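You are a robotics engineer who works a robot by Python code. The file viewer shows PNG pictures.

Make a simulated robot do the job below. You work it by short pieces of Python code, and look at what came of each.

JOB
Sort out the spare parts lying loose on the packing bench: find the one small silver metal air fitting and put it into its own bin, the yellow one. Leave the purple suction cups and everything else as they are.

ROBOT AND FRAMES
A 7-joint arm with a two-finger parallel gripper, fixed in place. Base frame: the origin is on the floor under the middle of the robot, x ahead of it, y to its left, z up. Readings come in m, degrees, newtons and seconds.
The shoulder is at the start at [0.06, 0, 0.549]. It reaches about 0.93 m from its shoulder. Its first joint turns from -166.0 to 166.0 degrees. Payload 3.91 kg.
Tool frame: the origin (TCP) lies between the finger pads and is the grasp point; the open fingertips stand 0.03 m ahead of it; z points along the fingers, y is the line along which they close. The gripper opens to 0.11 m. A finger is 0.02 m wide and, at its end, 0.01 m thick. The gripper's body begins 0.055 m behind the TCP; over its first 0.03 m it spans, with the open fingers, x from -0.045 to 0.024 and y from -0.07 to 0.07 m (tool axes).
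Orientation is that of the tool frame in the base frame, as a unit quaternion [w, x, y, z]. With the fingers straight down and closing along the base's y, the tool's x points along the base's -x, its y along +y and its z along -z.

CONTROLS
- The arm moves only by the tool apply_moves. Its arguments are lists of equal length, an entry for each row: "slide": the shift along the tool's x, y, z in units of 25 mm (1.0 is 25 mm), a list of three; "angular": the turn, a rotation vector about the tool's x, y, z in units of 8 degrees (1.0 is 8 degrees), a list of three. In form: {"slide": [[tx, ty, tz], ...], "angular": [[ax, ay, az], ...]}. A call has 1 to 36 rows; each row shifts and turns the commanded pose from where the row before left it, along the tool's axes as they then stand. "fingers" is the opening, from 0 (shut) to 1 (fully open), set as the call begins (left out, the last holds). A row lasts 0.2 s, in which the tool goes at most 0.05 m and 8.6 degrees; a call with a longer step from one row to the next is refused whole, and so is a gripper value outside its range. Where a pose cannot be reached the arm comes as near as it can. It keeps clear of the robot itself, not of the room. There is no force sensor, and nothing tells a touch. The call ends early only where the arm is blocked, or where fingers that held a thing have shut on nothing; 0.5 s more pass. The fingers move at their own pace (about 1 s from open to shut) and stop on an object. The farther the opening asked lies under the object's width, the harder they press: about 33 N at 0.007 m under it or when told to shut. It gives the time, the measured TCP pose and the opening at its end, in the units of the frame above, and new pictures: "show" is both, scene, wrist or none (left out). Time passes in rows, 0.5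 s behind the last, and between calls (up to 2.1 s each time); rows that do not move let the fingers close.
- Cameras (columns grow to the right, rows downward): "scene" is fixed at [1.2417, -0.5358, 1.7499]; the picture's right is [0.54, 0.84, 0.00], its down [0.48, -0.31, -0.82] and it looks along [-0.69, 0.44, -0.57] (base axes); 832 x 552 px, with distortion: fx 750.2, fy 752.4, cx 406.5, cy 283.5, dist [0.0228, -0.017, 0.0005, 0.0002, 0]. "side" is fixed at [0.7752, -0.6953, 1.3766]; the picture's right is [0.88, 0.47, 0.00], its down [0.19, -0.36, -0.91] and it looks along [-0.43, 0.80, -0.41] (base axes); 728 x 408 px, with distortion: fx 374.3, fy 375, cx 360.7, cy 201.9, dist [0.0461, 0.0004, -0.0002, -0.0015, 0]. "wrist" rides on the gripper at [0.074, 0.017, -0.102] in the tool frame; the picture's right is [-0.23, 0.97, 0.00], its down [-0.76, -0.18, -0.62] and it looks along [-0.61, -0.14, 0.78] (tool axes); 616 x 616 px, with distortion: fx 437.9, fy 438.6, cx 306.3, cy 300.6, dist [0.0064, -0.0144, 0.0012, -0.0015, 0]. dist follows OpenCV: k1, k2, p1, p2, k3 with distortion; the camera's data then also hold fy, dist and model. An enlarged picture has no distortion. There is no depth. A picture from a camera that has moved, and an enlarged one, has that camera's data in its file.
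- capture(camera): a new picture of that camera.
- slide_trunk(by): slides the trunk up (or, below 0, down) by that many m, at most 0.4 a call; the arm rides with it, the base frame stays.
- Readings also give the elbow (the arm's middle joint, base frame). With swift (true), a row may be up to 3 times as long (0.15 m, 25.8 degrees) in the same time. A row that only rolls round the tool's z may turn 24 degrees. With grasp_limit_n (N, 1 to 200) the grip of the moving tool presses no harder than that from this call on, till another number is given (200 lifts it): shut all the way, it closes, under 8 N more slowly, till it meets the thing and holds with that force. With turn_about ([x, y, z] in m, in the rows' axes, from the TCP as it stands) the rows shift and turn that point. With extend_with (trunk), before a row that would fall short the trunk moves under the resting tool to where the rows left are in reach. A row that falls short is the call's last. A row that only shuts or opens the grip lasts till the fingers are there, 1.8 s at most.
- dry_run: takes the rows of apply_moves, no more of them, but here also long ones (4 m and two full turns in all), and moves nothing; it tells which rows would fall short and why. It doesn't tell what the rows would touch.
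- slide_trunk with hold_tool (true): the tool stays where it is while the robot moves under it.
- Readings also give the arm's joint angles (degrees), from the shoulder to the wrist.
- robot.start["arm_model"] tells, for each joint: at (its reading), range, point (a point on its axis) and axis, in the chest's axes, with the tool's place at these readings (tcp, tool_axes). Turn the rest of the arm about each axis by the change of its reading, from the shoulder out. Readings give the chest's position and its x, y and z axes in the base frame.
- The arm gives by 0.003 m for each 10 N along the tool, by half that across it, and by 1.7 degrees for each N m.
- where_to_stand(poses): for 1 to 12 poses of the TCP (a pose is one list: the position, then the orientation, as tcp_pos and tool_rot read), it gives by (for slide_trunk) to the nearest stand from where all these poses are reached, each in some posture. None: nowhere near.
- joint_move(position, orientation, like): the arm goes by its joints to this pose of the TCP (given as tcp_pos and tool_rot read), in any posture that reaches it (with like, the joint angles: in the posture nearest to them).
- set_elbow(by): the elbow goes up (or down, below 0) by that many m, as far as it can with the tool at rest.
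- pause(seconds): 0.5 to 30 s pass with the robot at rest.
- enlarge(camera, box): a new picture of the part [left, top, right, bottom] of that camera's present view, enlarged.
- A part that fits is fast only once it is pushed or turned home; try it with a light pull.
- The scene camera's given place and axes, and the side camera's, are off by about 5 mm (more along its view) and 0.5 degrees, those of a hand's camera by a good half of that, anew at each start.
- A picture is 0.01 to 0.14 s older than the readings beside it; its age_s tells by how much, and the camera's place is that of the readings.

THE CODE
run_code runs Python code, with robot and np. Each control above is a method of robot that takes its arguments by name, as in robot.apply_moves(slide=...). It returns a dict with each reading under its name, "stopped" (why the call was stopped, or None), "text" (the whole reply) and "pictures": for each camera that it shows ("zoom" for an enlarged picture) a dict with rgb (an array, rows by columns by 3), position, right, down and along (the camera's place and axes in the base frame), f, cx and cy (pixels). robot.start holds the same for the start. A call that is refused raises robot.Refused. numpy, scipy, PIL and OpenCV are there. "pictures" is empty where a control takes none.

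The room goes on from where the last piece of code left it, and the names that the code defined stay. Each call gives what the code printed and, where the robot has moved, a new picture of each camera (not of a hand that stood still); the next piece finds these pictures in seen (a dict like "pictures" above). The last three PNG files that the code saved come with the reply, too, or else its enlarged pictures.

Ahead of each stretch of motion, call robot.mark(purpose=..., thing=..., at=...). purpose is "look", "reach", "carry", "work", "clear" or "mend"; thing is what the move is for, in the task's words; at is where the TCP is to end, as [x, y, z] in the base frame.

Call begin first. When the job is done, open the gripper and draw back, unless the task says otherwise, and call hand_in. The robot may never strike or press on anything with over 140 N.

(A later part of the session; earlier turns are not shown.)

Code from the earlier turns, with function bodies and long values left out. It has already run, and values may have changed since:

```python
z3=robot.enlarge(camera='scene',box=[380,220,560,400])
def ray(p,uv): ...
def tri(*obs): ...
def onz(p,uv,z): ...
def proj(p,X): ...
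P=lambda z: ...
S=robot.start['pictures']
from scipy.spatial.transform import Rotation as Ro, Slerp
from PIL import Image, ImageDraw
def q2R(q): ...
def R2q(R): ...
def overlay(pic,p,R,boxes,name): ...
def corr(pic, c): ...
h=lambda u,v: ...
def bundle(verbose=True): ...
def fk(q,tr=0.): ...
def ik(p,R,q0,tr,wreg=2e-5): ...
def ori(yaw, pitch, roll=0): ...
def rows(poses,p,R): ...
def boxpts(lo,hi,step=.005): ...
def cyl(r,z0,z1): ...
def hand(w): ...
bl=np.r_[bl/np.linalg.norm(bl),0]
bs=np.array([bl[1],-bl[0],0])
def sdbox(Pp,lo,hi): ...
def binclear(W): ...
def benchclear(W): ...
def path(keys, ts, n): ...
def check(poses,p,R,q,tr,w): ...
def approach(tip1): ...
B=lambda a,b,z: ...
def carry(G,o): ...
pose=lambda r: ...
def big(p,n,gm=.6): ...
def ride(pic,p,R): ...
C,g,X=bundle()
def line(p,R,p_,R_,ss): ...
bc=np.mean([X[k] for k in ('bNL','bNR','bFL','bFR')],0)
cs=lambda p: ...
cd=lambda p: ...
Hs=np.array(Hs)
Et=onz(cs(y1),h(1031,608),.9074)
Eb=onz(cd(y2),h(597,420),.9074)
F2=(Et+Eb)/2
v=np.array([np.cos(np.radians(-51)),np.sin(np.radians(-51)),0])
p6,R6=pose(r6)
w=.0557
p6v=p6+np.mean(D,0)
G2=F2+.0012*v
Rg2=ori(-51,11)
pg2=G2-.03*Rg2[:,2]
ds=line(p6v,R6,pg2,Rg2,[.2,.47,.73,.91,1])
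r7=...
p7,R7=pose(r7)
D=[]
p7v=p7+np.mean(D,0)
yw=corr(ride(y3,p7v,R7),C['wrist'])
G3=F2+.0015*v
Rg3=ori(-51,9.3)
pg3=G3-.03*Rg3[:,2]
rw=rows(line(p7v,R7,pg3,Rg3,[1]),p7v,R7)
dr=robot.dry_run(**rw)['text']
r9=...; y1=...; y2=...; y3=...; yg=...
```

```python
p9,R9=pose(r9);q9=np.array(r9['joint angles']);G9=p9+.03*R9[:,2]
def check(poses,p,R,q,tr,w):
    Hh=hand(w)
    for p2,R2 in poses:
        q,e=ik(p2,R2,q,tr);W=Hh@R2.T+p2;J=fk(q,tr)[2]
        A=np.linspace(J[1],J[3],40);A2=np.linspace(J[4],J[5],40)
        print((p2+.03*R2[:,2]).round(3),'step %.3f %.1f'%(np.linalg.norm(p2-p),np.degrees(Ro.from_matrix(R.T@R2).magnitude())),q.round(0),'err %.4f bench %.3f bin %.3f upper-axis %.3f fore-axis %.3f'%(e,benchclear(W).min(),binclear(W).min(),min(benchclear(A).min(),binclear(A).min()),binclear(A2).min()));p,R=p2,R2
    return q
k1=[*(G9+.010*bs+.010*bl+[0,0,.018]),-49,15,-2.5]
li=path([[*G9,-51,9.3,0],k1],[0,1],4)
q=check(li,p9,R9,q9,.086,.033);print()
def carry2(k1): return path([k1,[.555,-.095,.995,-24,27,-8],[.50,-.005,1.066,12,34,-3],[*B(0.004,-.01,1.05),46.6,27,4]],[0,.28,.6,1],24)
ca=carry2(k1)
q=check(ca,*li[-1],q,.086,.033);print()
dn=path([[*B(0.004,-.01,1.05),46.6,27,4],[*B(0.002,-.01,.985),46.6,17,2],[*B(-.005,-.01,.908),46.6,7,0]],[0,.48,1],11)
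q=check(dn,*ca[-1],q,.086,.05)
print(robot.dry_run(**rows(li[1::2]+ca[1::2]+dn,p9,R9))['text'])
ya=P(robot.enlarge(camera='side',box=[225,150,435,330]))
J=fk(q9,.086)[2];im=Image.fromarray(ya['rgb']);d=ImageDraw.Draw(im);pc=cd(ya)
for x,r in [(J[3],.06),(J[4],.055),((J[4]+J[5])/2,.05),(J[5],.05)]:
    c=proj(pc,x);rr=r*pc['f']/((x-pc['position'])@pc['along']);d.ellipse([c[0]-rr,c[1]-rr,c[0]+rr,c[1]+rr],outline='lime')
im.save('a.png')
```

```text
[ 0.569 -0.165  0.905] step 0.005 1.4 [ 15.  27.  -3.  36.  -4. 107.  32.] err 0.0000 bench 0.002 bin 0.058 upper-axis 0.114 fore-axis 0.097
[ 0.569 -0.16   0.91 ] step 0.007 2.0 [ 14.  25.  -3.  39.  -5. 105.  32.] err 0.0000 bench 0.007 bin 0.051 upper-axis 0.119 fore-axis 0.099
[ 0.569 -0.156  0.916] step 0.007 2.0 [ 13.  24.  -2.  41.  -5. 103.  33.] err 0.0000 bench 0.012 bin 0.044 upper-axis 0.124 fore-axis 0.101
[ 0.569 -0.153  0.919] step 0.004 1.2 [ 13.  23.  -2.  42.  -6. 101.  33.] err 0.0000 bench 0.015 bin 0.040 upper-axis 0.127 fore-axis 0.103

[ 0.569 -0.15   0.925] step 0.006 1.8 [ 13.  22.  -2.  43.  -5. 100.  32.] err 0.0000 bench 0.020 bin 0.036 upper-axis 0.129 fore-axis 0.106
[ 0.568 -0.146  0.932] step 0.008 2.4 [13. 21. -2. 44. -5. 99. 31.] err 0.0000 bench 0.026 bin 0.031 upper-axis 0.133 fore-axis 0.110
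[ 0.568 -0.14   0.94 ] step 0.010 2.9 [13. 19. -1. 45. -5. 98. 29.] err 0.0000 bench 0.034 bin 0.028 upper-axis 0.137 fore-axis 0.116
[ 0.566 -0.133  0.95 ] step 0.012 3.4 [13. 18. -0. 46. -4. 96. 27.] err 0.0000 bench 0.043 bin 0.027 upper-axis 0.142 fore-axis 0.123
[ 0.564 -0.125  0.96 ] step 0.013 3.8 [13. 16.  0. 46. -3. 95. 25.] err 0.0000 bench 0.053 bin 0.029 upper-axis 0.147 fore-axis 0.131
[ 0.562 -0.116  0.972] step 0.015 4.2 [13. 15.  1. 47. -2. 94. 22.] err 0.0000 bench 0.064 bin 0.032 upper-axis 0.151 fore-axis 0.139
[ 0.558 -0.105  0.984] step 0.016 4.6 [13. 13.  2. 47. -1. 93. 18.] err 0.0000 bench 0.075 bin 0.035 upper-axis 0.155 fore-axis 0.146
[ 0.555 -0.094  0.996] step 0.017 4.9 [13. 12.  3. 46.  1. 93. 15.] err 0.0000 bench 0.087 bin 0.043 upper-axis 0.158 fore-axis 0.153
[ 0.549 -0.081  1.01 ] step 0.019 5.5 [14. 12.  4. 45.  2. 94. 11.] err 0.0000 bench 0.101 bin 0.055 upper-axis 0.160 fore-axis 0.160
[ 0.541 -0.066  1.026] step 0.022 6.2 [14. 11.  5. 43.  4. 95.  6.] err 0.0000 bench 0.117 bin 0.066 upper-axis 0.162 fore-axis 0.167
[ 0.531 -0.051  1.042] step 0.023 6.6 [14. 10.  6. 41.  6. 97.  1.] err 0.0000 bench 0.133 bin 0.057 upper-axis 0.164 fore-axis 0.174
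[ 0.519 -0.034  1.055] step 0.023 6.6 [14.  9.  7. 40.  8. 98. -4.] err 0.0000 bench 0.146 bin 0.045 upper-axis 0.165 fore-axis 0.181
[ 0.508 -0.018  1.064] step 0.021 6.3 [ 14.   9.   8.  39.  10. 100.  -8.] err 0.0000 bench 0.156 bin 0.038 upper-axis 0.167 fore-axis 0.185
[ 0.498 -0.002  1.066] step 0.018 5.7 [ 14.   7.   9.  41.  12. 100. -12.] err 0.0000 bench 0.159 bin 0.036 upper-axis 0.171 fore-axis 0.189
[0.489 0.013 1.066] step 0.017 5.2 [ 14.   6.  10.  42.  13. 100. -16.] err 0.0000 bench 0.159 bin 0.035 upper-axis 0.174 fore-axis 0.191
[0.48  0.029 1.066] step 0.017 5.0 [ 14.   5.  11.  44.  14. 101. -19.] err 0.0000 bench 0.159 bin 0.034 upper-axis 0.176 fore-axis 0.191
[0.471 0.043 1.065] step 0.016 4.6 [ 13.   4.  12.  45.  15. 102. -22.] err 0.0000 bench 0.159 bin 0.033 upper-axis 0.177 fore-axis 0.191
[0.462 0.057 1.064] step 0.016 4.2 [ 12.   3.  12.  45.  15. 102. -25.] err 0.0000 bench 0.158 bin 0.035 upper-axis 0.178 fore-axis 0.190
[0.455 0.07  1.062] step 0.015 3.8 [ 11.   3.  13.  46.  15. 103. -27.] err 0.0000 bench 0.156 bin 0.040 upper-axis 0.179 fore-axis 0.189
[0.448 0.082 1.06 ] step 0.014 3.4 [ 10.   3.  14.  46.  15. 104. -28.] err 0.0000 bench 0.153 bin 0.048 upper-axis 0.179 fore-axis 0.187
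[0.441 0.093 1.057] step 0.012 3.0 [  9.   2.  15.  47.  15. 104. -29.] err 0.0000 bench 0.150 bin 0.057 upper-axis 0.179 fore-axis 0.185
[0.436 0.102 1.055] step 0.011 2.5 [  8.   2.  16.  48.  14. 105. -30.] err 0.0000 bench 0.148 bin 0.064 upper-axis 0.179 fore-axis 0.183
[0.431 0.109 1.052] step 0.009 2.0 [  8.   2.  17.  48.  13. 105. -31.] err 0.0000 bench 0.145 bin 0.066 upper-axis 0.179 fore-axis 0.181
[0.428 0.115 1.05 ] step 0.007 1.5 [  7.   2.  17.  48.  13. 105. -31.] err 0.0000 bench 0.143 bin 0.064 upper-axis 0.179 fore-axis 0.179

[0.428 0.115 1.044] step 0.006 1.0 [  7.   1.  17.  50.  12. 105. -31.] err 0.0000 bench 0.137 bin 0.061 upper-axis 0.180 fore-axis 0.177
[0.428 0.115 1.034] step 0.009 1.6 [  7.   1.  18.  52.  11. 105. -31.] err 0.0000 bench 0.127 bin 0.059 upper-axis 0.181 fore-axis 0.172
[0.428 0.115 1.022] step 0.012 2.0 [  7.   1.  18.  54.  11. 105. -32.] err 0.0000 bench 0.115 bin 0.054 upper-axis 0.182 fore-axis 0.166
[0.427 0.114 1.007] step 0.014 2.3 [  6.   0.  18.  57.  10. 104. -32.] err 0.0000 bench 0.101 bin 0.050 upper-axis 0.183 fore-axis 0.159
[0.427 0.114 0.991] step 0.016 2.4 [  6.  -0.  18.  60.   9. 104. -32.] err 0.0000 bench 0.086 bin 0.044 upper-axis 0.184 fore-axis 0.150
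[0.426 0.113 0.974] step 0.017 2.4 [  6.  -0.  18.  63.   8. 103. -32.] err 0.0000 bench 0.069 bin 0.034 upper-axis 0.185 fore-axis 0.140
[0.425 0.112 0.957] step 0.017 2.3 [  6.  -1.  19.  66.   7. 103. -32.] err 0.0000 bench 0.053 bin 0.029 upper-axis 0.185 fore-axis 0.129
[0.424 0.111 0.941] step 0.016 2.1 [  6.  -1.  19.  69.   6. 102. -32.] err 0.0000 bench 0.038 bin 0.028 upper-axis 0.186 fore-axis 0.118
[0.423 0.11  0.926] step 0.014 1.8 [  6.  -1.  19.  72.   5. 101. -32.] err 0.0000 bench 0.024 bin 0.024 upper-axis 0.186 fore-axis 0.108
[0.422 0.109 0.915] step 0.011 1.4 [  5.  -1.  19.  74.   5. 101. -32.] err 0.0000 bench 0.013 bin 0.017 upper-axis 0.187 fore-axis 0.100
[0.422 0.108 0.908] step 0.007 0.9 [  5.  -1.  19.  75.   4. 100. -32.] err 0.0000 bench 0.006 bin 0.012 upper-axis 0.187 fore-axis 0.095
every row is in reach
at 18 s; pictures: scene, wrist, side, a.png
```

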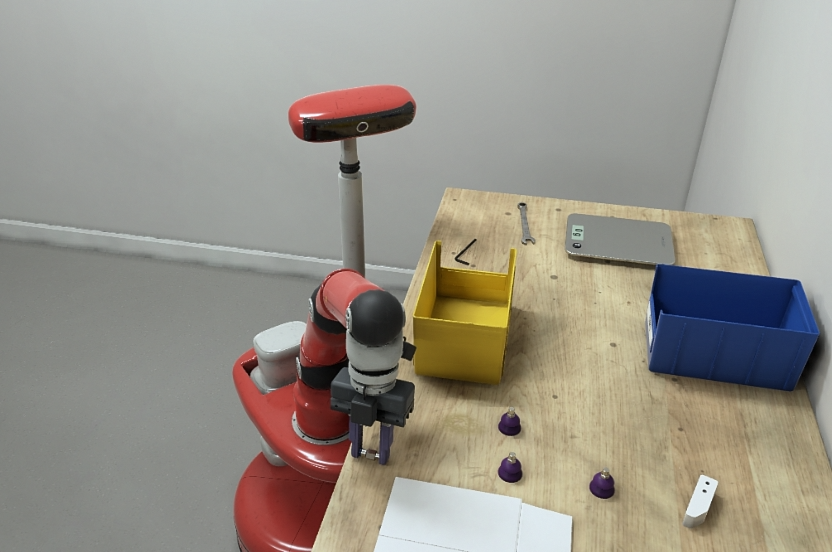

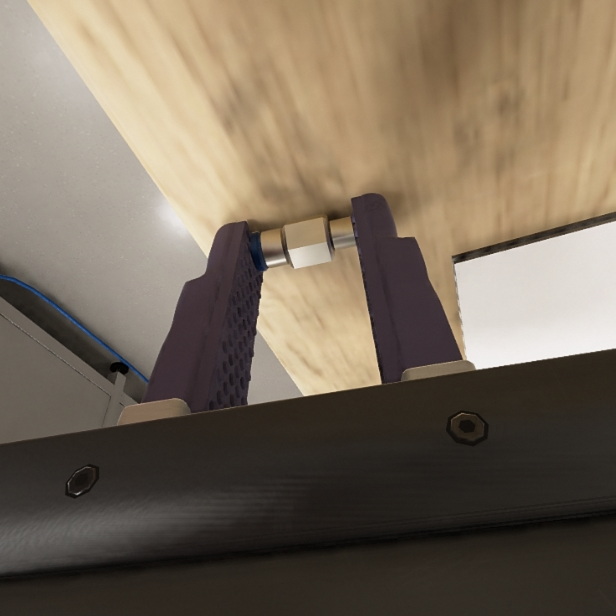

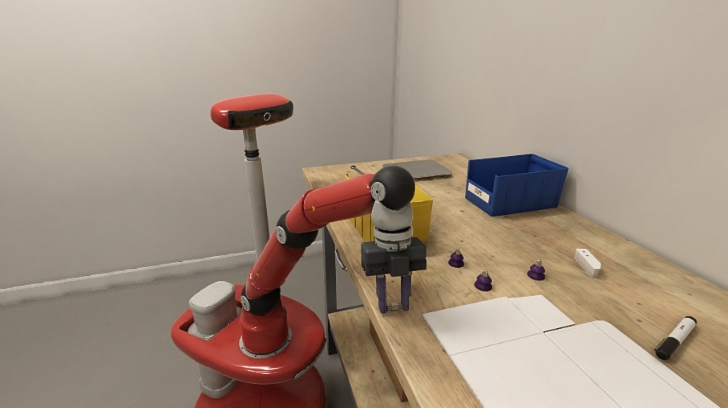

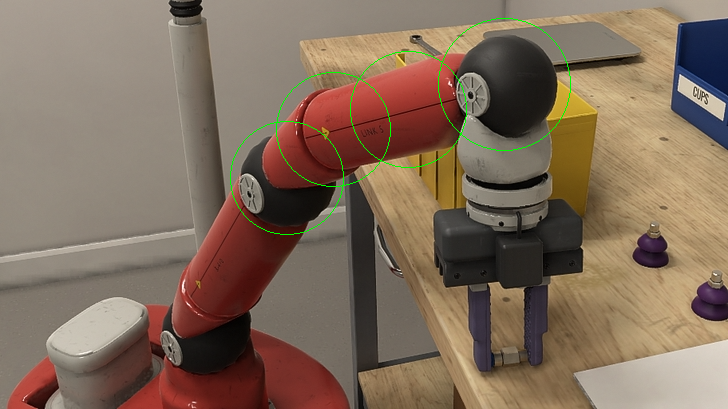

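```python
robot.mark(purpose='carry',thing='silver metal air fitting',at=[round(float(x),4) for x in li[-1][0]])
r10=robot.apply_moves(**rows(li,p9,R9));print(r10['text'])
y3=P(robot.enlarge(camera='wrist',box=[200,130,400,330]))
y2=P(robot.enlarge(camera='side',box=[357,265,427,320]))
Image.fromarray(np.hstack([yg['rgb'],y3['rgb']])).save('a.png');Image.fromarray(y2['rgb']).save('b.png')
```

```text
time_s: 19.4
tcp_pos: [0.5648, -0.1475, 0.9478]
tool_rot: [0.127, 0.414, 0.901, -0.036]
width: 0.0318
joint angles: [12.5, 22.6, -2.5, 42.0, -5.7, 101.6, 32.9]
elbow: [0.2328, -0.0397, 0.9678]
joints allow a turn about the tool's z of: [140.0, -210.0]
trunk travel left (down, up): [-0.189, 0.001]
chest position: [0.001, 0.0004, 0.6337]
chest axes: [[1.0, 0.0, -0.0022], [0.0, 1.0, -0.0006], [0.0022, 0.0006, 1.0]]
at 19 s; pictures: scene, wrist, side, a.png, b.png
```

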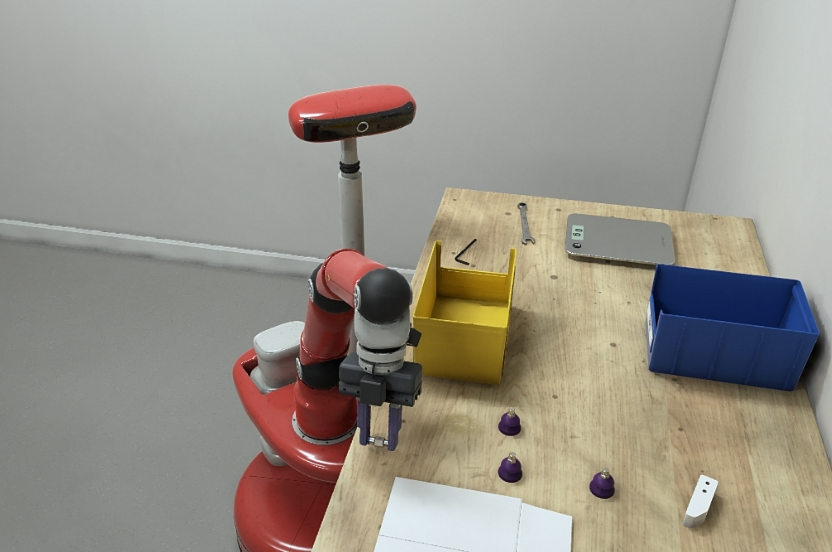

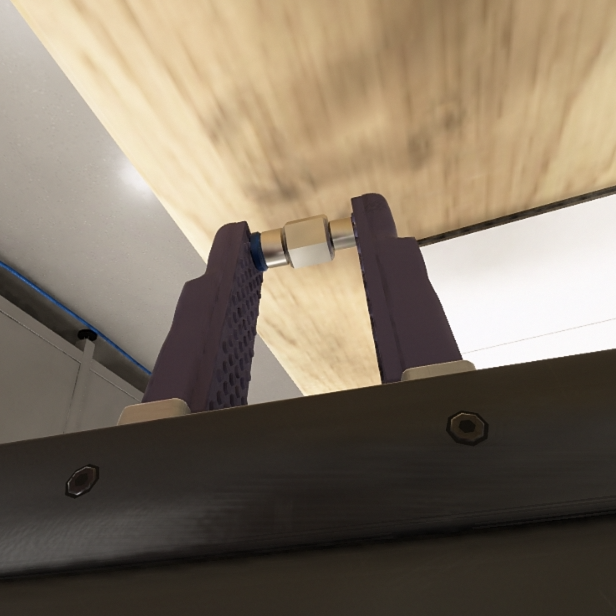

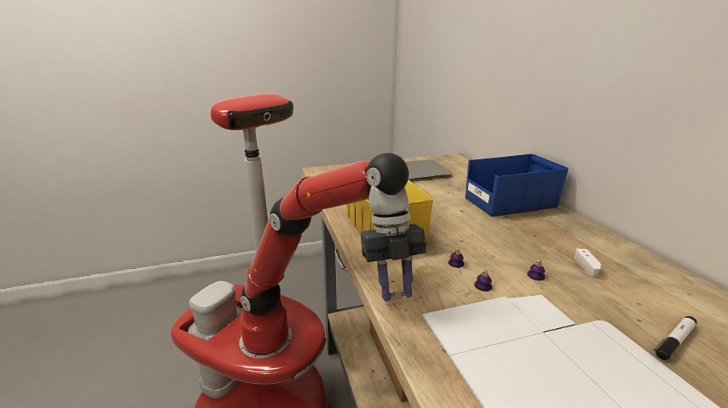

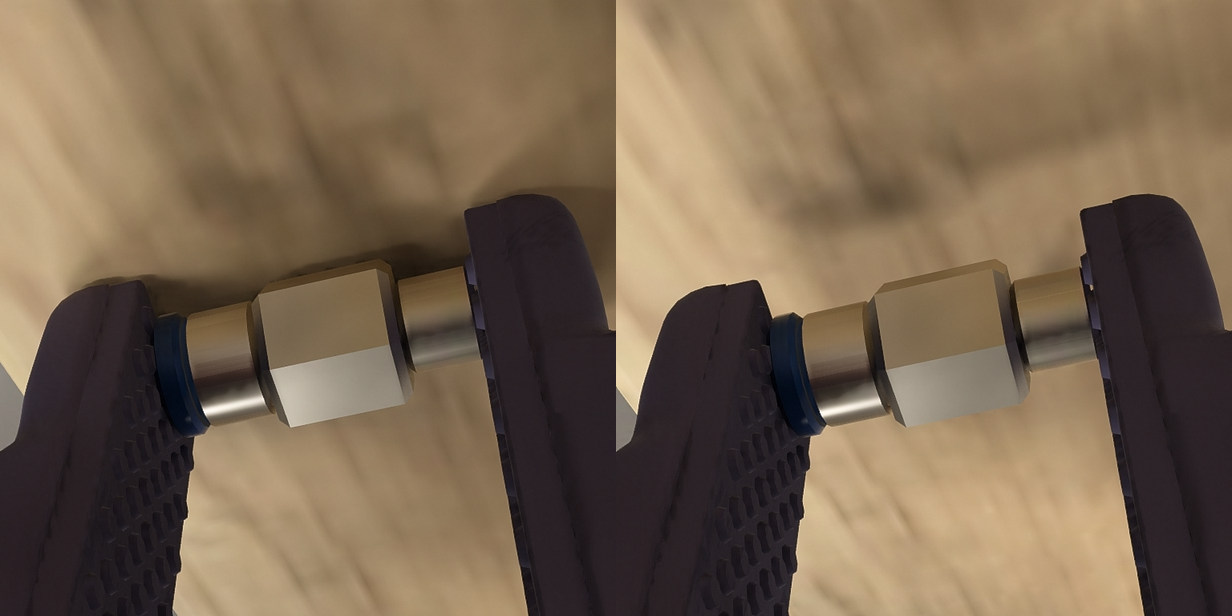

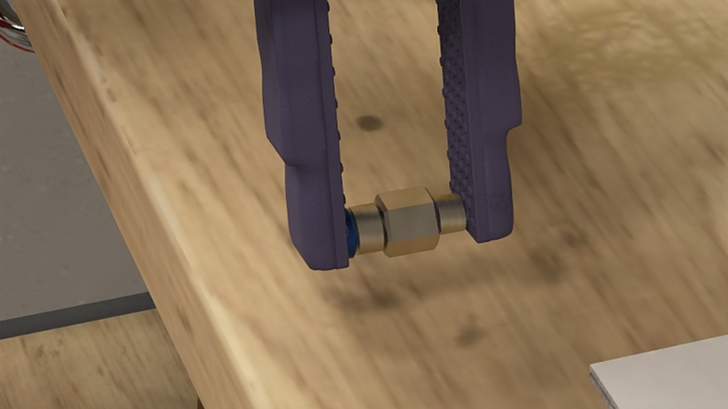

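```python
p10,R10=pose(r10)
ca=path([[*(p10+.03*R10[:,2]),*k1[3:]],[.555,-.095,.995,-24,27,-8],[.50,-.005,1.064,12,34,-3],[*B(0.008,-.02,1.05),42,27,3.5],[*B(0.002,-.005,.995),46.6,18,2]],[0,.24,.52,.8,1],26)
q=check(ca,p10,R10,np.array(r10['joint angles']),.086,.033)
rw=rows(ca,p10,R10);dr=robot.dry_run(**rw)['text'];print(dr)
Hh=hand(.033);cl=min(binclear(Hh@R.T+p).min() for p,R in ca)
if 'every row is in reach' in dr and cl>.02:
    robot.mark(purpose='carry',thing='silver metal air fitting',at=[round(float(x),4) for x in ca[-1][0]])
    r11=robot.apply_moves(**rw);print(r11['text'],ca[-1][0],R2q(ca[-1][1]))
    y1=P(robot.enlarge(camera='scene',box=[350,190,560,390]))
    y2=P(robot.enlarge(camera='side',box=[300,120,460,260]))
    y3=P(robot.enlarge(camera='wrist',box=[200,130,400,330]))
```

```text
[ 0.571 -0.149  0.925] step 0.006 2.0 [ 13.  22.  -2.  43.  -5. 100.  32.] err 0.0000 bench 0.020 bin 0.036 upper-axis 0.128 fore-axis 0.104
[ 0.57  -0.145  0.932] step 0.009 2.5 [12. 21. -2. 43. -5. 99. 31.] err 0.0000 bench 0.027 bin 0.031 upper-axis 0.132 fore-axis 0.109
[ 0.569 -0.139  0.941] step 0.011 3.1 [12. 19. -1. 44. -5. 98. 29.] err 0.0000 bench 0.035 bin 0.028 upper-axis 0.136 fore-axis 0.115
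[ 0.567 -0.132  0.951] step 0.012 3.5 [13. 18. -0. 45. -4. 96. 27.] err 0.0000 bench 0.044 bin 0.027 upper-axis 0.141 fore-axis 0.123
[ 0.565 -0.123  0.962] step 0.014 4.0 [13. 16.  0. 46. -3. 95. 24.] err 0.0000 bench 0.055 bin 0.030 upper-axis 0.147 fore-axis 0.131
[ 0.562 -0.114  0.974] step 0.015 4.4 [13. 14.  1. 47. -2. 94. 21.] err 0.0000 bench 0.066 bin 0.032 upper-axis 0.152 fore-axis 0.139
[ 0.558 -0.103  0.987] step 0.016 4.7 [13. 13.  2. 47. -1. 93. 18.] err 0.0000 bench 0.078 bin 0.036 upper-axis 0.156 fore-axis 0.147
[ 0.553 -0.091  0.999] step 0.017 5.1 [13. 12.  3. 46.  1. 93. 14.] err 0.0000 bench 0.090 bin 0.045 upper-axis 0.159 fore-axis 0.154
[ 0.547 -0.078  1.014] step 0.020 5.8 [14. 11.  4. 45.  3. 94.  9.] err 0.0000 bench 0.105 bin 0.058 upper-axis 0.161 fore-axis 0.162
[ 0.538 -0.063  1.03 ] step 0.023 6.4 [14. 10.  5. 43.  5. 95.  4.] err 0.0000 bench 0.121 bin 0.063 upper-axis 0.163 fore-axis 0.170
[ 0.527 -0.047  1.045] step 0.024 6.8 [14. 10.  6. 42.  7. 97. -1.] err 0.0000 bench 0.136 bin 0.055 upper-axis 0.165 fore-axis 0.177
[ 0.516 -0.03   1.057] step 0.023 6.8 [14.  9.  7. 40.  9. 98. -6.] err 0.0000 bench 0.149 bin 0.042 upper-axis 0.167 fore-axis 0.183
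[ 0.504 -0.012  1.063] step 0.021 6.5 [ 14.   8.   8.  41.  11.  99. -10.] err 0.0000 bench 0.156 bin 0.035 upper-axis 0.170 fore-axis 0.187
[0.493 0.008 1.064] step 0.021 6.3 [ 14.   6.   9.  43.  12. 100. -15.] err 0.0000 bench 0.157 bin 0.033 upper-axis 0.174 fore-axis 0.190
[0.481 0.033 1.063] step 0.027 6.8 [ 13.   5.  11.  44.  13. 100. -18.] err 0.0000 bench 0.156 bin 0.031 upper-axis 0.176 fore-axis 0.189
[0.468 0.059 1.061] step 0.028 6.7 [ 11.   4.  13.  46.  13. 101. -21.] err 0.0000 bench 0.154 bin 0.031 upper-axis 0.177 fore-axis 0.186
[0.456 0.083 1.058] step 0.026 6.0 [  9.   3.  14.  46.  12. 103. -24.] err 0.0000 bench 0.151 bin 0.043 upper-axis 0.176 fore-axis 0.182
[0.446 0.101 1.054] step 0.020 4.7 [  7.   3.  16.  47.  11. 104. -25.] err 0.0000 bench 0.148 bin 0.058 upper-axis 0.176 fore-axis 0.178
[0.439 0.11  1.051] step 0.012 3.2 [  6.   3.  17.  47.  10. 105. -27.] err 0.0000 bench 0.144 bin 0.059 upper-axis 0.175 fore-axis 0.176
[0.435 0.112 1.046] step 0.007 2.0 [  6.   3.  17.  48.  10. 106. -28.] err 0.0000 bench 0.139 bin 0.058 upper-axis 0.176 fore-axis 0.174
[0.431 0.114 1.038] step 0.009 1.9 [  6.   2.  17.  50.  10. 106. -29.] err 0.0000 bench 0.132 bin 0.057 upper-axis 0.177 fore-axis 0.171
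[0.428 0.115 1.028] step 0.010 1.8 [  6.   1.  18.  52.  10. 106. -30.] err 0.0000 bench 0.122 bin 0.057 upper-axis 0.180 fore-axis 0.168
[0.426 0.116 1.018] step 0.010 1.6 [  5.   1.  18.  54.   9. 105. -30.] err 0.0000 bench 0.113 bin 0.054 upper-axis 0.181 fore-axis 0.164
[0.424 0.117 1.009] step 0.009 1.4 [  5.   0.  18.  56.   9. 105. -31.] err 0.0000 bench 0.104 bin 0.051 upper-axis 0.183 fore-axis 0.160
[0.423 0.117 1.001] step 0.008 1.2 [  5.   0.  18.  58.   9. 105. -31.] err 0.0000 bench 0.096 bin 0.049 upper-axis 0.183 fore-axis 0.156
[0.423 0.117 0.995] step 0.006 0.9 [  5.  -0.  18.  59.   9. 105. -31.] err 0.0000 bench 0.090 bin 0.047 upper-axis 0.184 fore-axis 0.152
every row is in reach
time_s: 25.0
tcp_pos: [0.4134, 0.1113, 1.0238]
tool_rot: [0.151, -0.393, 0.906, 0.046]
width: 0.0318
joint angles: [4.7, -0.5, 17.0, 59.4, 8.9, 104.7, -31.0]
elbow: [0.0927, 0.0083, 1.0088]
joints allow a turn about the tool's z of: [200.0, -140.0]
trunk travel left (down, up): [-0.189, 0.001]
chest position: [0.0004, 0.0023, 0.633]
chest axes: [[1.0, 0.0, -0.0011], [0.0, 1.0, -0.0014], [0.0011, 0.0014, 1.0]] [0.41591056 0.11081162 1.02351431] [0.1504730164519978, -0.39312368286909133, 0.9059207190193294, 0.046035770209479465]
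at 25 s; pictures: scene, wrist, side, 114_zoom.png, 115_zoom.png, 116_zoom.png
```

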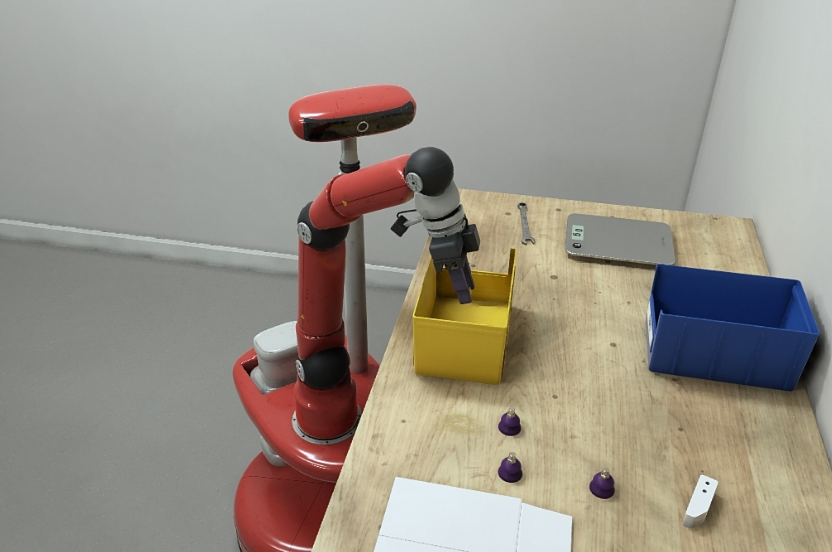

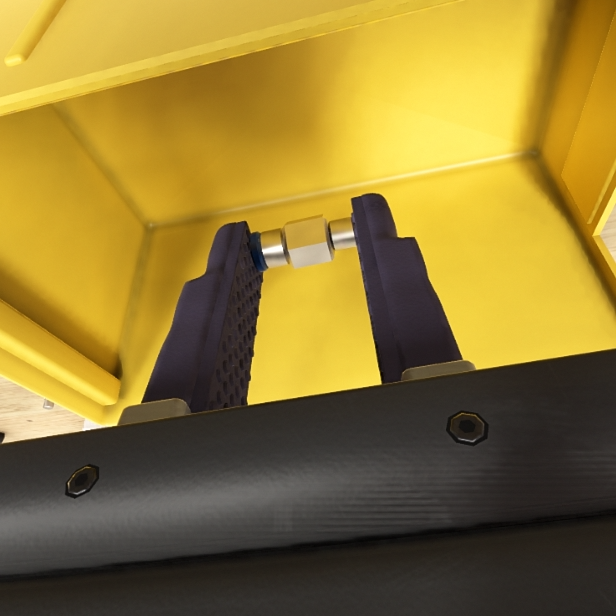

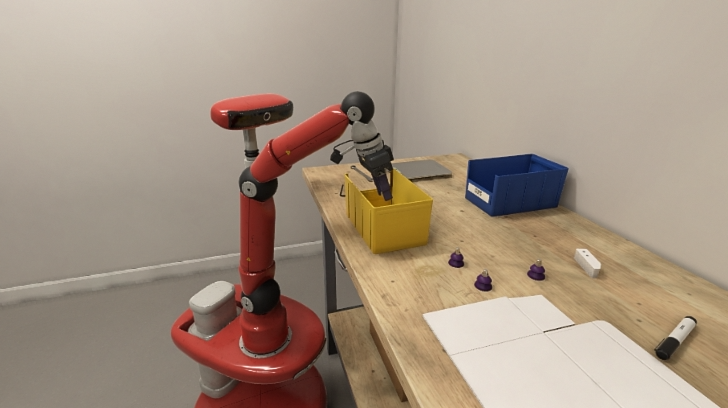

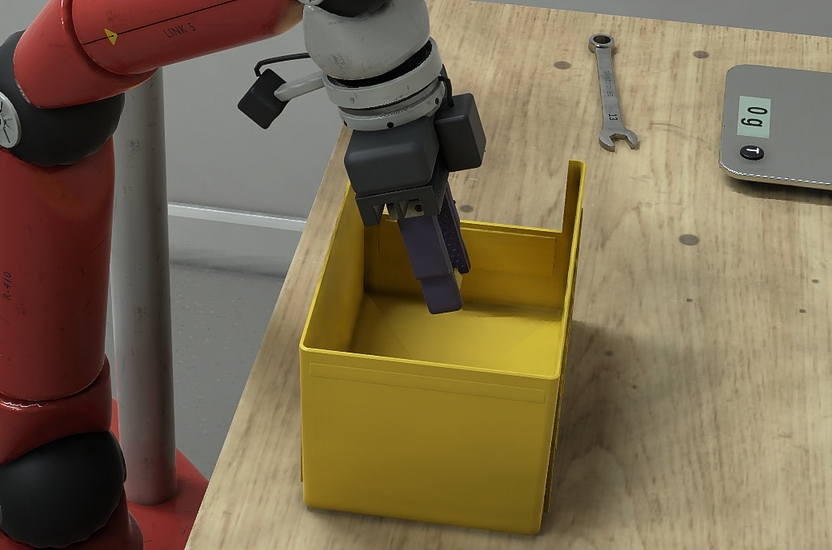

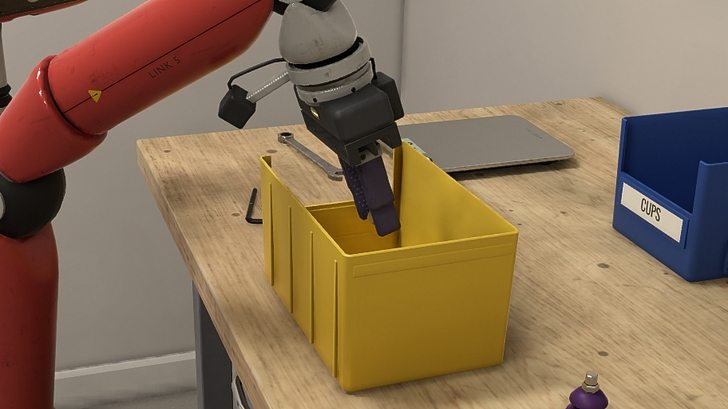

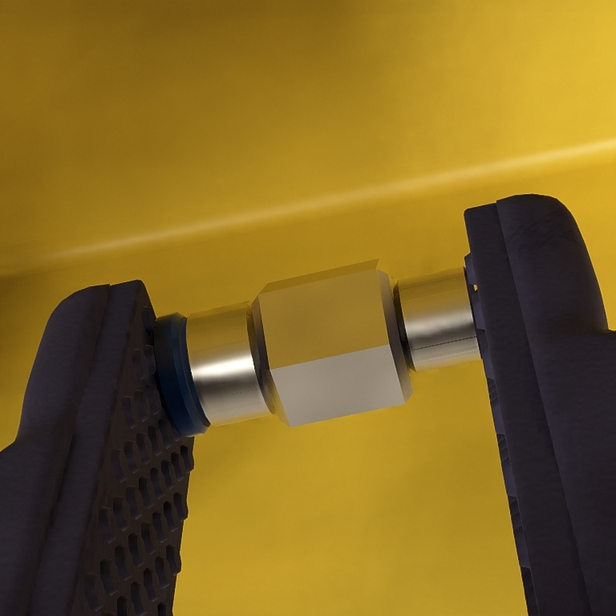

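```python
p11,R11=pose(r11);yw=corr(ride(seen['wrist'],p11,R11),C['wrist'])
L=lambda x:np.round([(x-bc)@bs,(x-bc)@bl,x[2]],4)
for uv in [(0,114),(300,40),(455,1),(0,98),(350,8)]: print('rim',L(onz(yw,uv,1.025)))
for uv in [(150,226),(536,152),(380,181)]:
    o,d=ray(yw,uv);print('floor',L(onz(yw,uv,.9035)),L(o+d*((.0705-(o-bc)@bs)/(d@bs))))
x,e=tri((yw,(536,152)),(cs(P(z3)),(531,258)));print(L(x),e)
for uv in [(314,232),(420,243)]:
    o,d=ray(cs(P(z3)),uv);print('scene floor',L(o+d*((.111-(o-bc)@bl)/(d@bl))))
print(L(p11+.03*R11[:,2]))
for n_,pic,cc in (('a.png',y1,cs),('b.png',y2,cd)):
    im=Image.fromarray(pic['rgb']);d=ImageDraw.Draw(im);pc=cc(pic)
    for x in hand(.032)[::3]: d.point(tuple(proj(pc,p11+R11@x)),fill='lime')
    d.line([tuple(proj(pc,B(a,b,1.025))) for a,b in [(-.074,-.114),(.074,-.114),(.074,.114),(-.074,.114),(-.074,-.114)]],fill='red')
    im.save(n_)
Hup=hand(.05);Hup=Hup[Hup[:,2]<-.03]
for pit in (5,7,9.3):
    R=ori(46.6,pit);print(pit,[(a,round(binclear((Hup-[0,0,.03])@R.T+B(a,-.005,.9075)).min(),3)) for a in (-.015,-.01,-.005,0,.005)])
```

```text
rim [-0.0735 -0.0389  1.025 ]
rim [-0.0733  0.0119  1.025 ]
rim [-0.0734  0.0341  1.025 ]
rim [-0.0759 -0.0367  1.025 ]
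rim [-0.0758  0.0197  1.025 ]
floor [ 0.069  -0.1114  0.9035] [ 0.0705 -0.1125  0.902 ]
floor [0.0692 0.1114 0.9035] [0.0705 0.1121 0.9021]
floor [0.0685 0.0286 0.9035] [0.0705 0.0288 0.9014]
[0.0678 0.1106 0.9042] [0.0006, 0.0006]
scene floor [-0.0682  0.111   0.9047]
scene floor [-0.0015  0.111   0.9053]
[ 7.000e-04 -2.900e-03  9.953e-01]
5 [(-0.015, np.float64(0.015)), (-0.01, np.float64(0.014)), (-0.005, np.float64(0.01)), (0, np.float64(0.007)), (0.005, np.float64(0.003))]
7 [(-0.015, np.float64(0.011)), (-0.01, np.float64(0.013)), (-0.005, np.float64(0.012)), (0, np.float64(0.008)), (0.005, np.float64(0.004))]
9.3 [(-0.015, np.float64(0.009)), (-0.01, np.float64(0.009)), (-0.005, np.float64(0.012)), (0, np.float64(0.009)), (0.005, np.float64(0.006))]
at 25 s; pictures: a.png, b.png
```

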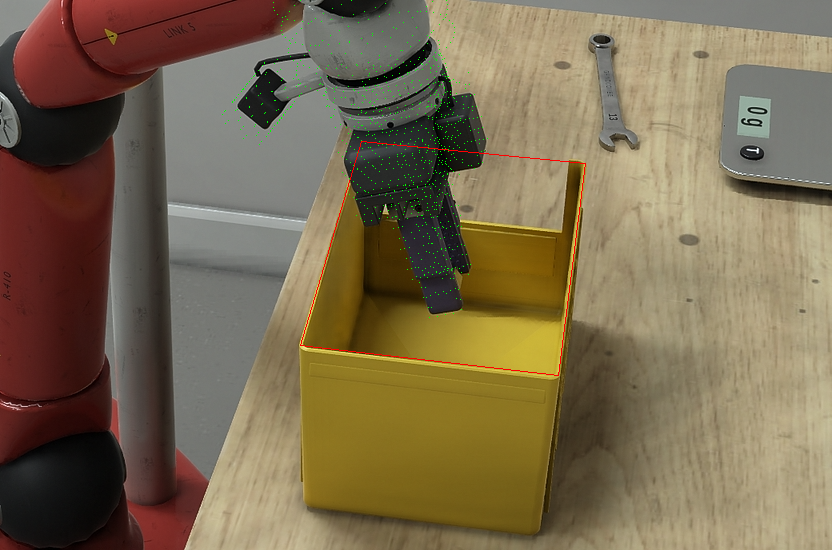

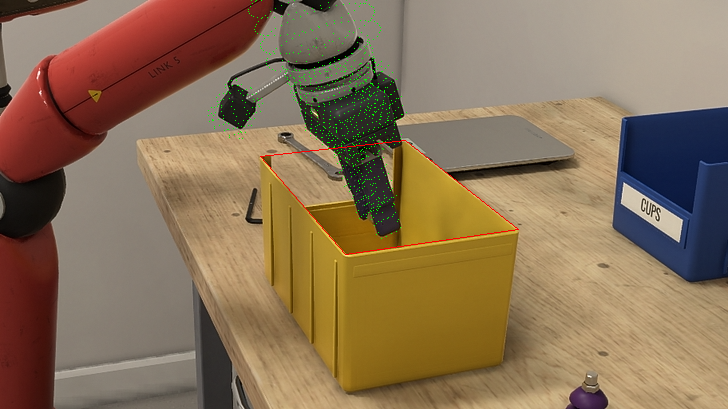

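```python
t11=p11+.03*R11[:,2]
dn=path([[*t11,46.6,18,2],[*B(-.009,-.003,.9075),46.6,6,0]],[0,1],9)
q=check(dn,p11,R11,np.array(r11['joint angles']),.086,.033)
rw=rows(dn,p11,R11);dr=robot.dry_run(**rw)['text'];print(dr)
if 'every row is in reach' in dr:
    robot.mark(purpose='carry',thing='silver metal air fitting',at=[round(float(x),4) for x in dn[-1][0]])
    r12=robot.apply_moves(**rw);print(r12['text'],dn[-1][0],R2q(dn[-1][1]))
    y1=P(robot.enlarge(camera='scene',box=[350,190,560,390]))
    y2=P(robot.enlarge(camera='side',box=[300,120,460,260]))
    y3=P(robot.enlarge(camera='wrist',box=[200,130,400,330]))
```

```text
[0.42  0.117 0.99 ] step 0.005 0.8 [  5.  -1.  17.  61.   8. 104. -31.] err 0.0000 bench 0.086 bin 0.043 upper-axis 0.186 fore-axis 0.150
[0.419 0.116 0.981] step 0.008 1.2 [  5.  -1.  17.  62.   8. 104. -31.] err 0.0000 bench 0.077 bin 0.037 upper-axis 0.186 fore-axis 0.146
[0.419 0.115 0.97 ] step 0.011 1.5 [  4.  -1.  17.  65.   7. 103. -31.] err 0.0000 bench 0.067 bin 0.031 upper-axis 0.187 fore-axis 0.139
[0.418 0.114 0.958] step 0.012 1.7 [  4.  -1.  17.  67.   7. 103. -31.] err 0.0000 bench 0.055 bin 0.026 upper-axis 0.188 fore-axis 0.131
[0.417 0.113 0.945] step 0.013 1.8 [  4.  -2.  18.  69.   6. 102. -31.] err 0.0000 bench 0.042 bin 0.025 upper-axis 0.189 fore-axis 0.123
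[0.416 0.112 0.933] step 0.012 1.7 [  4.  -2.  18.  71.   5. 102. -31.] err 0.0000 bench 0.030 bin 0.025 upper-axis 0.189 fore-axis 0.114
[0.415 0.111 0.922] step 0.011 1.5 [  4.  -2.  18.  73.   5. 101. -31.] err 0.0000 bench 0.019 bin 0.023 upper-axis 0.189 fore-axis 0.106
[0.414 0.111 0.913] step 0.009 1.2 [  4.  -2.  18.  75.   4. 101. -31.] err 0.0000 bench 0.011 bin 0.017 upper-axis 0.189 fore-axis 0.099
[0.414 0.11  0.908] step 0.005 0.7 [  4.  -2.  18.  76.   4. 101. -31.] err 0.0000 bench 0.006 bin 0.014 upper-axis 0.189 fore-axis 0.095
every row is in reach
time_s: 27.1
tcp_pos: [0.4125, 0.1076, 0.9375]
tool_rot: [0.047, -0.397, 0.916, 0.021]
width: 0.0318
joint angles: [3.5, -1.6, 17.9, 75.3, 3.8, 101.2, -31.5]
elbow: [0.0853, 0.0085, 1.0106]
joints allow a turn about the tool's z of: [200.0, -140.0]
trunk travel left (down, up): [-0.189, 0.001]
chest position: [0.0004, 0.0024, 0.633]
chest axes: [[1.0, 0.0, -0.0011], [0.0, 1.0, -0.0015], [0.0011, 0.0015, 1.0]] [0.41183612 0.10796912 0.93733566] [0.048067769625461915, -0.3950034211987178, 0.917187682497669, 0.020701252114228564]
at 27 s; pictures: scene, wrist, side, 120_zoom.png, 121_zoom.png, 122_zoom.png
```

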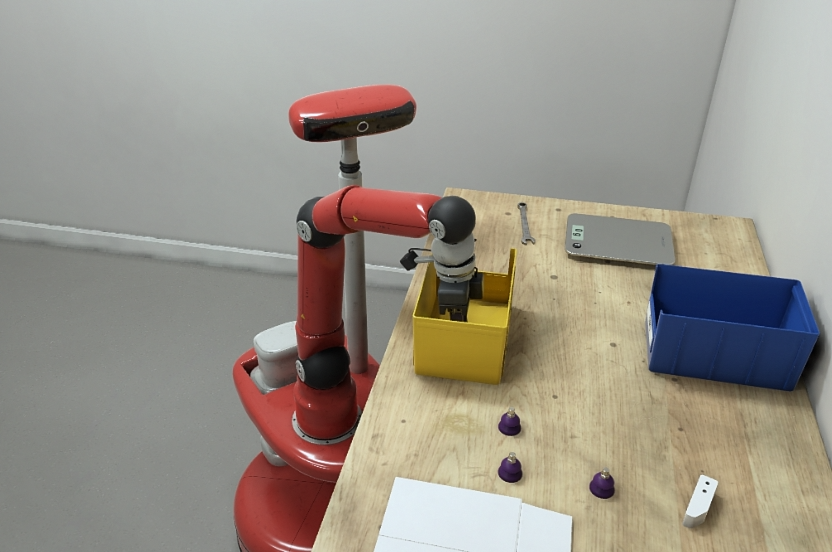

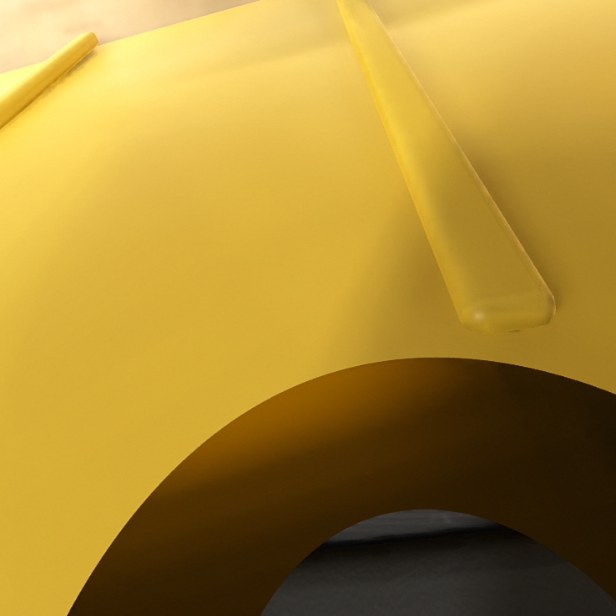

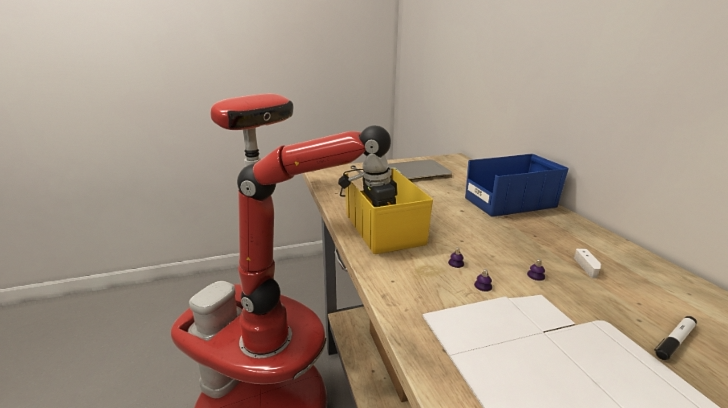

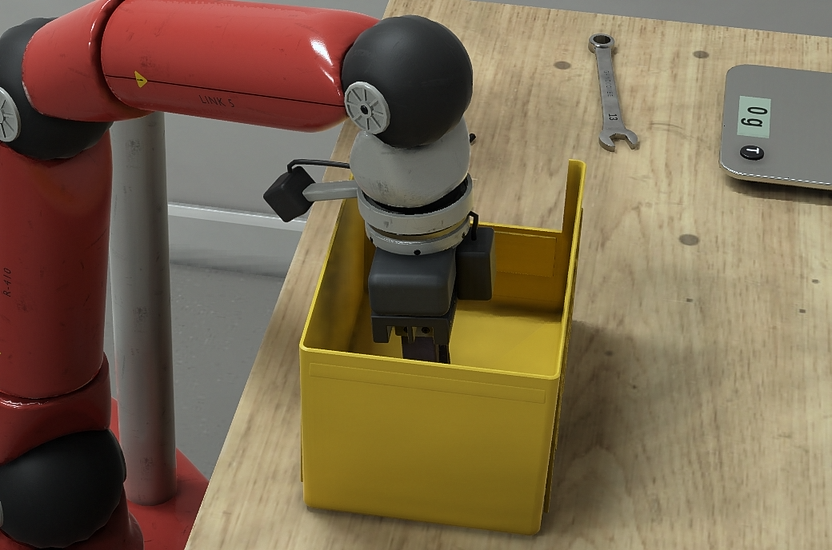

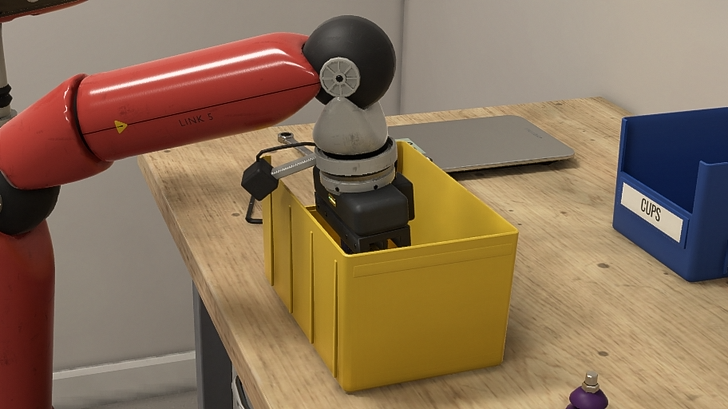

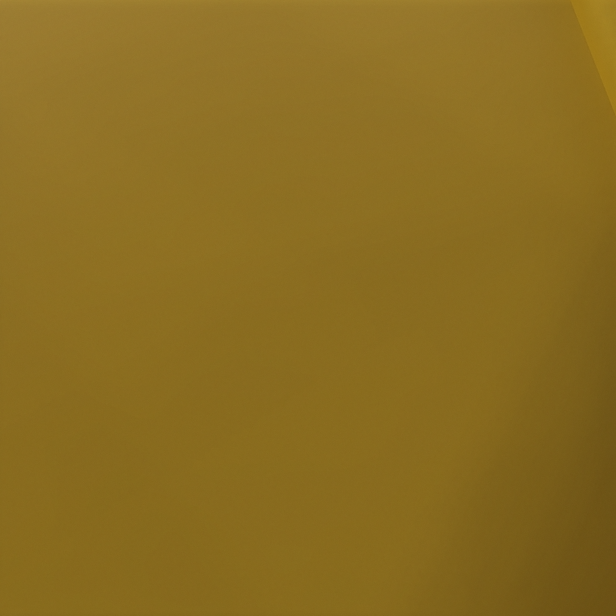

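```python
p12,R12=pose(r12);t12=p12+.03*R12[:,2]
up=path([[*t12,46.6,6,0],[*B(.002,-.003,1.015),46.6,19,4]],[0,1],8)
q=check(up,p12,R12,np.array(r12['joint angles']),.086,.07)
rw=rows(up,p12,R12);dr=robot.dry_run(**rw)['text'];print(dr)
print(proj(corr(ride(S['wrist'],*up[-1]),C['wrist']),t12+[0,0,.003]))
if 'every row is in reach' in dr:
    robot.mark(purpose='clear',thing='silver metal air fitting',at=[round(float(x),4) for x in up[-1][0]])
    r13=robot.apply_moves(slide=[[0,0,0]]*3+rw['slide'],angular=[[0,0,0]]*3+rw['angular'],fingers=.07/.11);print(r13['text'])
```

```text
[0.415 0.11  0.915] step 0.008 1.1 [  4.  -2.  18.  74.   4. 101. -31.] err 0.0000 bench 0.013 bin 0.019 upper-axis 0.188 fore-axis 0.101
[0.416 0.111 0.928] step 0.013 1.6 [  4.  -2.  18.  72.   4. 102. -31.] err 0.0000 bench 0.025 bin 0.025 upper-axis 0.188 fore-axis 0.110
[0.417 0.113 0.944] step 0.016 2.0 [  4.  -1.  18.  69.   5. 103. -31.] err 0.0000 bench 0.040 bin 0.026 upper-axis 0.188 fore-axis 0.121
[0.418 0.114 0.961] step 0.017 2.2 [  4.  -1.  18.  66.   6. 104. -31.] err 0.0000 bench 0.057 bin 0.028 upper-axis 0.187 fore-axis 0.133
[0.419 0.115 0.979] step 0.017 2.2 [  4.  -1.  18.  62.   6. 104. -31.] err 0.0000 bench 0.074 bin 0.036 upper-axis 0.185 fore-axis 0.143
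[0.42  0.117 0.995] step 0.016 2.0 [  4.   0.  18.  59.   6. 105. -31.] err 0.0000 bench 0.089 bin 0.046 upper-axis 0.183 fore-axis 0.151
[0.421 0.118 1.007] step 0.012 1.6 [  4.   1.  18.  56.   7. 106. -30.] err 0.0000 bench 0.101 bin 0.050 upper-axis 0.181 fore-axis 0.157
[0.422 0.118 1.015] step 0.008 1.0 [  3.   1.  18.  54.   7. 107. -30.] err 0.0000 bench 0.108 bin 0.052 upper-axis 0.180 fore-axis 0.161
every row is in reach
[295.90124044  34.57147336]
time_s: 30.2
tcp_pos: [0.4128, 0.1121, 1.0435]
tool_rot: [0.166, -0.394, 0.903, 0.033]
width: 0.0701
joint angles: [3.2, 0.8, 17.4, 54.0, 6.8, 106.6, -29.9]
elbow: [0.0995, 0.0084, 1.0062]
joints allow a turn about the tool's z of: [200.0, -140.0]
trunk travel left (down, up): [-0.189, 0.001]
chest position: [0.0003, 0.0023, 0.633]
chest axes: [[1.0, 0.0, -0.001], [0.0, 1.0, -0.0014], [0.001, 0.0014, 1.0]]
at 30 s; pictures: scene, wrist, side
```

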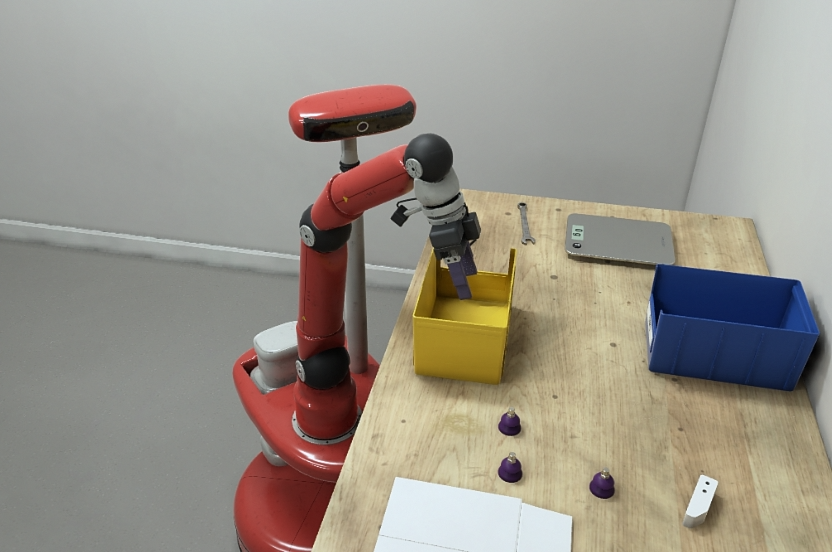

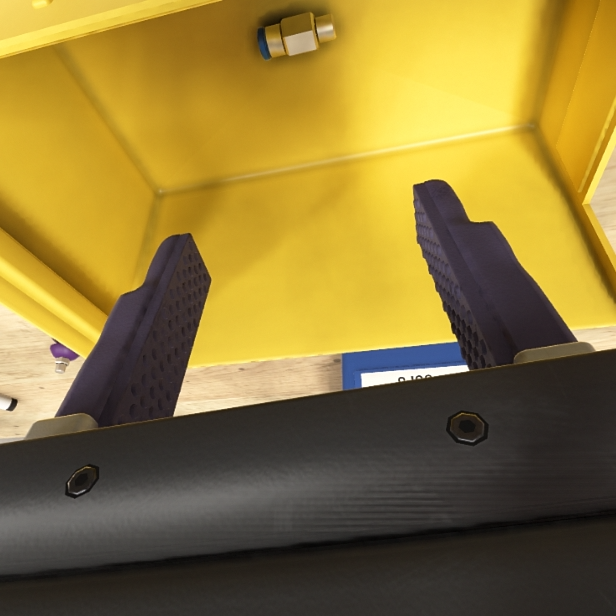

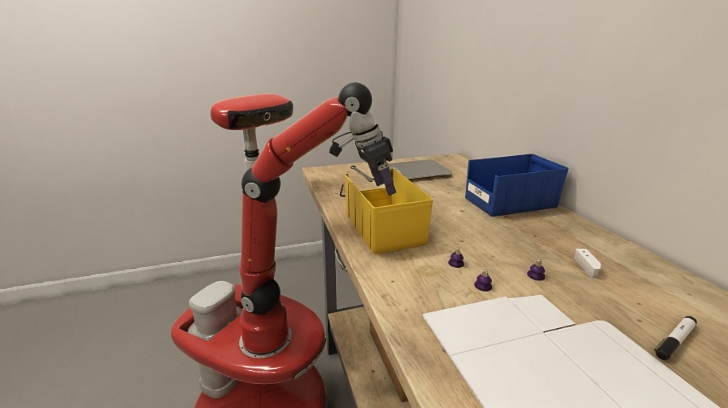

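```python
p13,R13=pose(r13);t13=p13+.03*R13[:,2]
out=path([[*t13,46.6,19,4],[*B(-.003,-.008,1.065),46.6,30,5],[*B(-.025,-.02,1.11),46.6,41,6]],[0,.5,1],8)
q=check(out,p13,R13,np.array(r13['joint angles']),.086,.11)
rw=rows(out,p13,R13);dr=robot.dry_run(**rw)['text'];print(dr)
Hh=hand(.11)
if 'every row is in reach' in dr and min(binclear(Hh@R.T+p).min() for p,R in out)>.02:
    robot.mark(purpose='clear',thing='yellow bin',at=[round(float(x),4) for x in out[-1][0]])
    r14=robot.apply_moves(**rw,fingers=1,grasp_limit_n=200);print(r14['text'])
    a=robot.capture(camera='scene')['pictures']['scene']['rgb'].astype(int)
    Image.fromarray(np.clip(abs(a-S['scene']['rgb'].astype(int))*3,0,255).astype('uint8')).save('a.png')
```

```text
[0.421 0.118 1.023] step 0.007 1.5 [  4.   1.  17.  53.   8. 106. -30.] err 0.0000 bench 0.114 bin 0.042 upper-axis 0.180 fore-axis 0.166
[0.422 0.117 1.035] step 0.012 2.6 [  4.   1.  16.  51.  10. 106. -31.] err 0.0000 bench 0.125 bin 0.042 upper-axis 0.181 fore-axis 0.173
[0.422 0.114 1.049] step 0.014 3.3 [  5.   0.  16.  50.  12. 105. -32.] err 0.0000 bench 0.139 bin 0.046 upper-axis 0.183 fore-axis 0.182
[0.422 0.111 1.065] step 0.015 3.6 [  6.   0.  14.  48.  15. 105. -33.] err 0.0000 bench 0.154 bin 0.054 upper-axis 0.184 fore-axis 0.191
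[0.421 0.106 1.08 ] step 0.016 3.6 [  8.  -0.  13.  47.  19. 104. -34.] err 0.0000 bench 0.168 bin 0.064 upper-axis 0.187 fore-axis 0.201
[0.419 0.099 1.094] step 0.015 3.3 [ 10.  -1.  11.  46.  23. 103. -36.] err 0.0000 bench 0.181 bin 0.074 upper-axis 0.190 fore-axis 0.210
[0.417 0.092 1.104] step 0.013 2.6 [ 11.  -2.   9.  45.  26. 103. -37.] err 0.0000 bench 0.190 bin 0.078 upper-axis 0.192 fore-axis 0.218
[0.415 0.087 1.11 ] step 0.008 1.6 [ 12.  -2.   8.  45.  28. 102. -38.] err 0.0000 bench 0.196 bin 0.080 upper-axis 0.194 fore-axis 0.222
every row is in reach
time_s: 33.0
tcp_pos: [0.3996, 0.0745, 1.1316]
tool_rot: [0.343, -0.386, 0.852, 0.093]
width: 0.1102
joint angles: [11.8, -2.3, 7.4, 45.8, 28.4, 102.1, -38.2]
elbow: [0.0847, 0.0005, 1.0099]
joints allow a turn about the tool's z of: [210.0, -130.0]
trunk travel left (down, up): [-0.189, 0.001]
chest position: [0.0001, 0.0021, 0.633]
chest axes: [[1.0, 0.0, -0.0007], [0.0, 1.0, -0.0011], [0.0007, 0.0011, 1.0]]
at 33 s; pictures: scene, wrist, side, a.png
```

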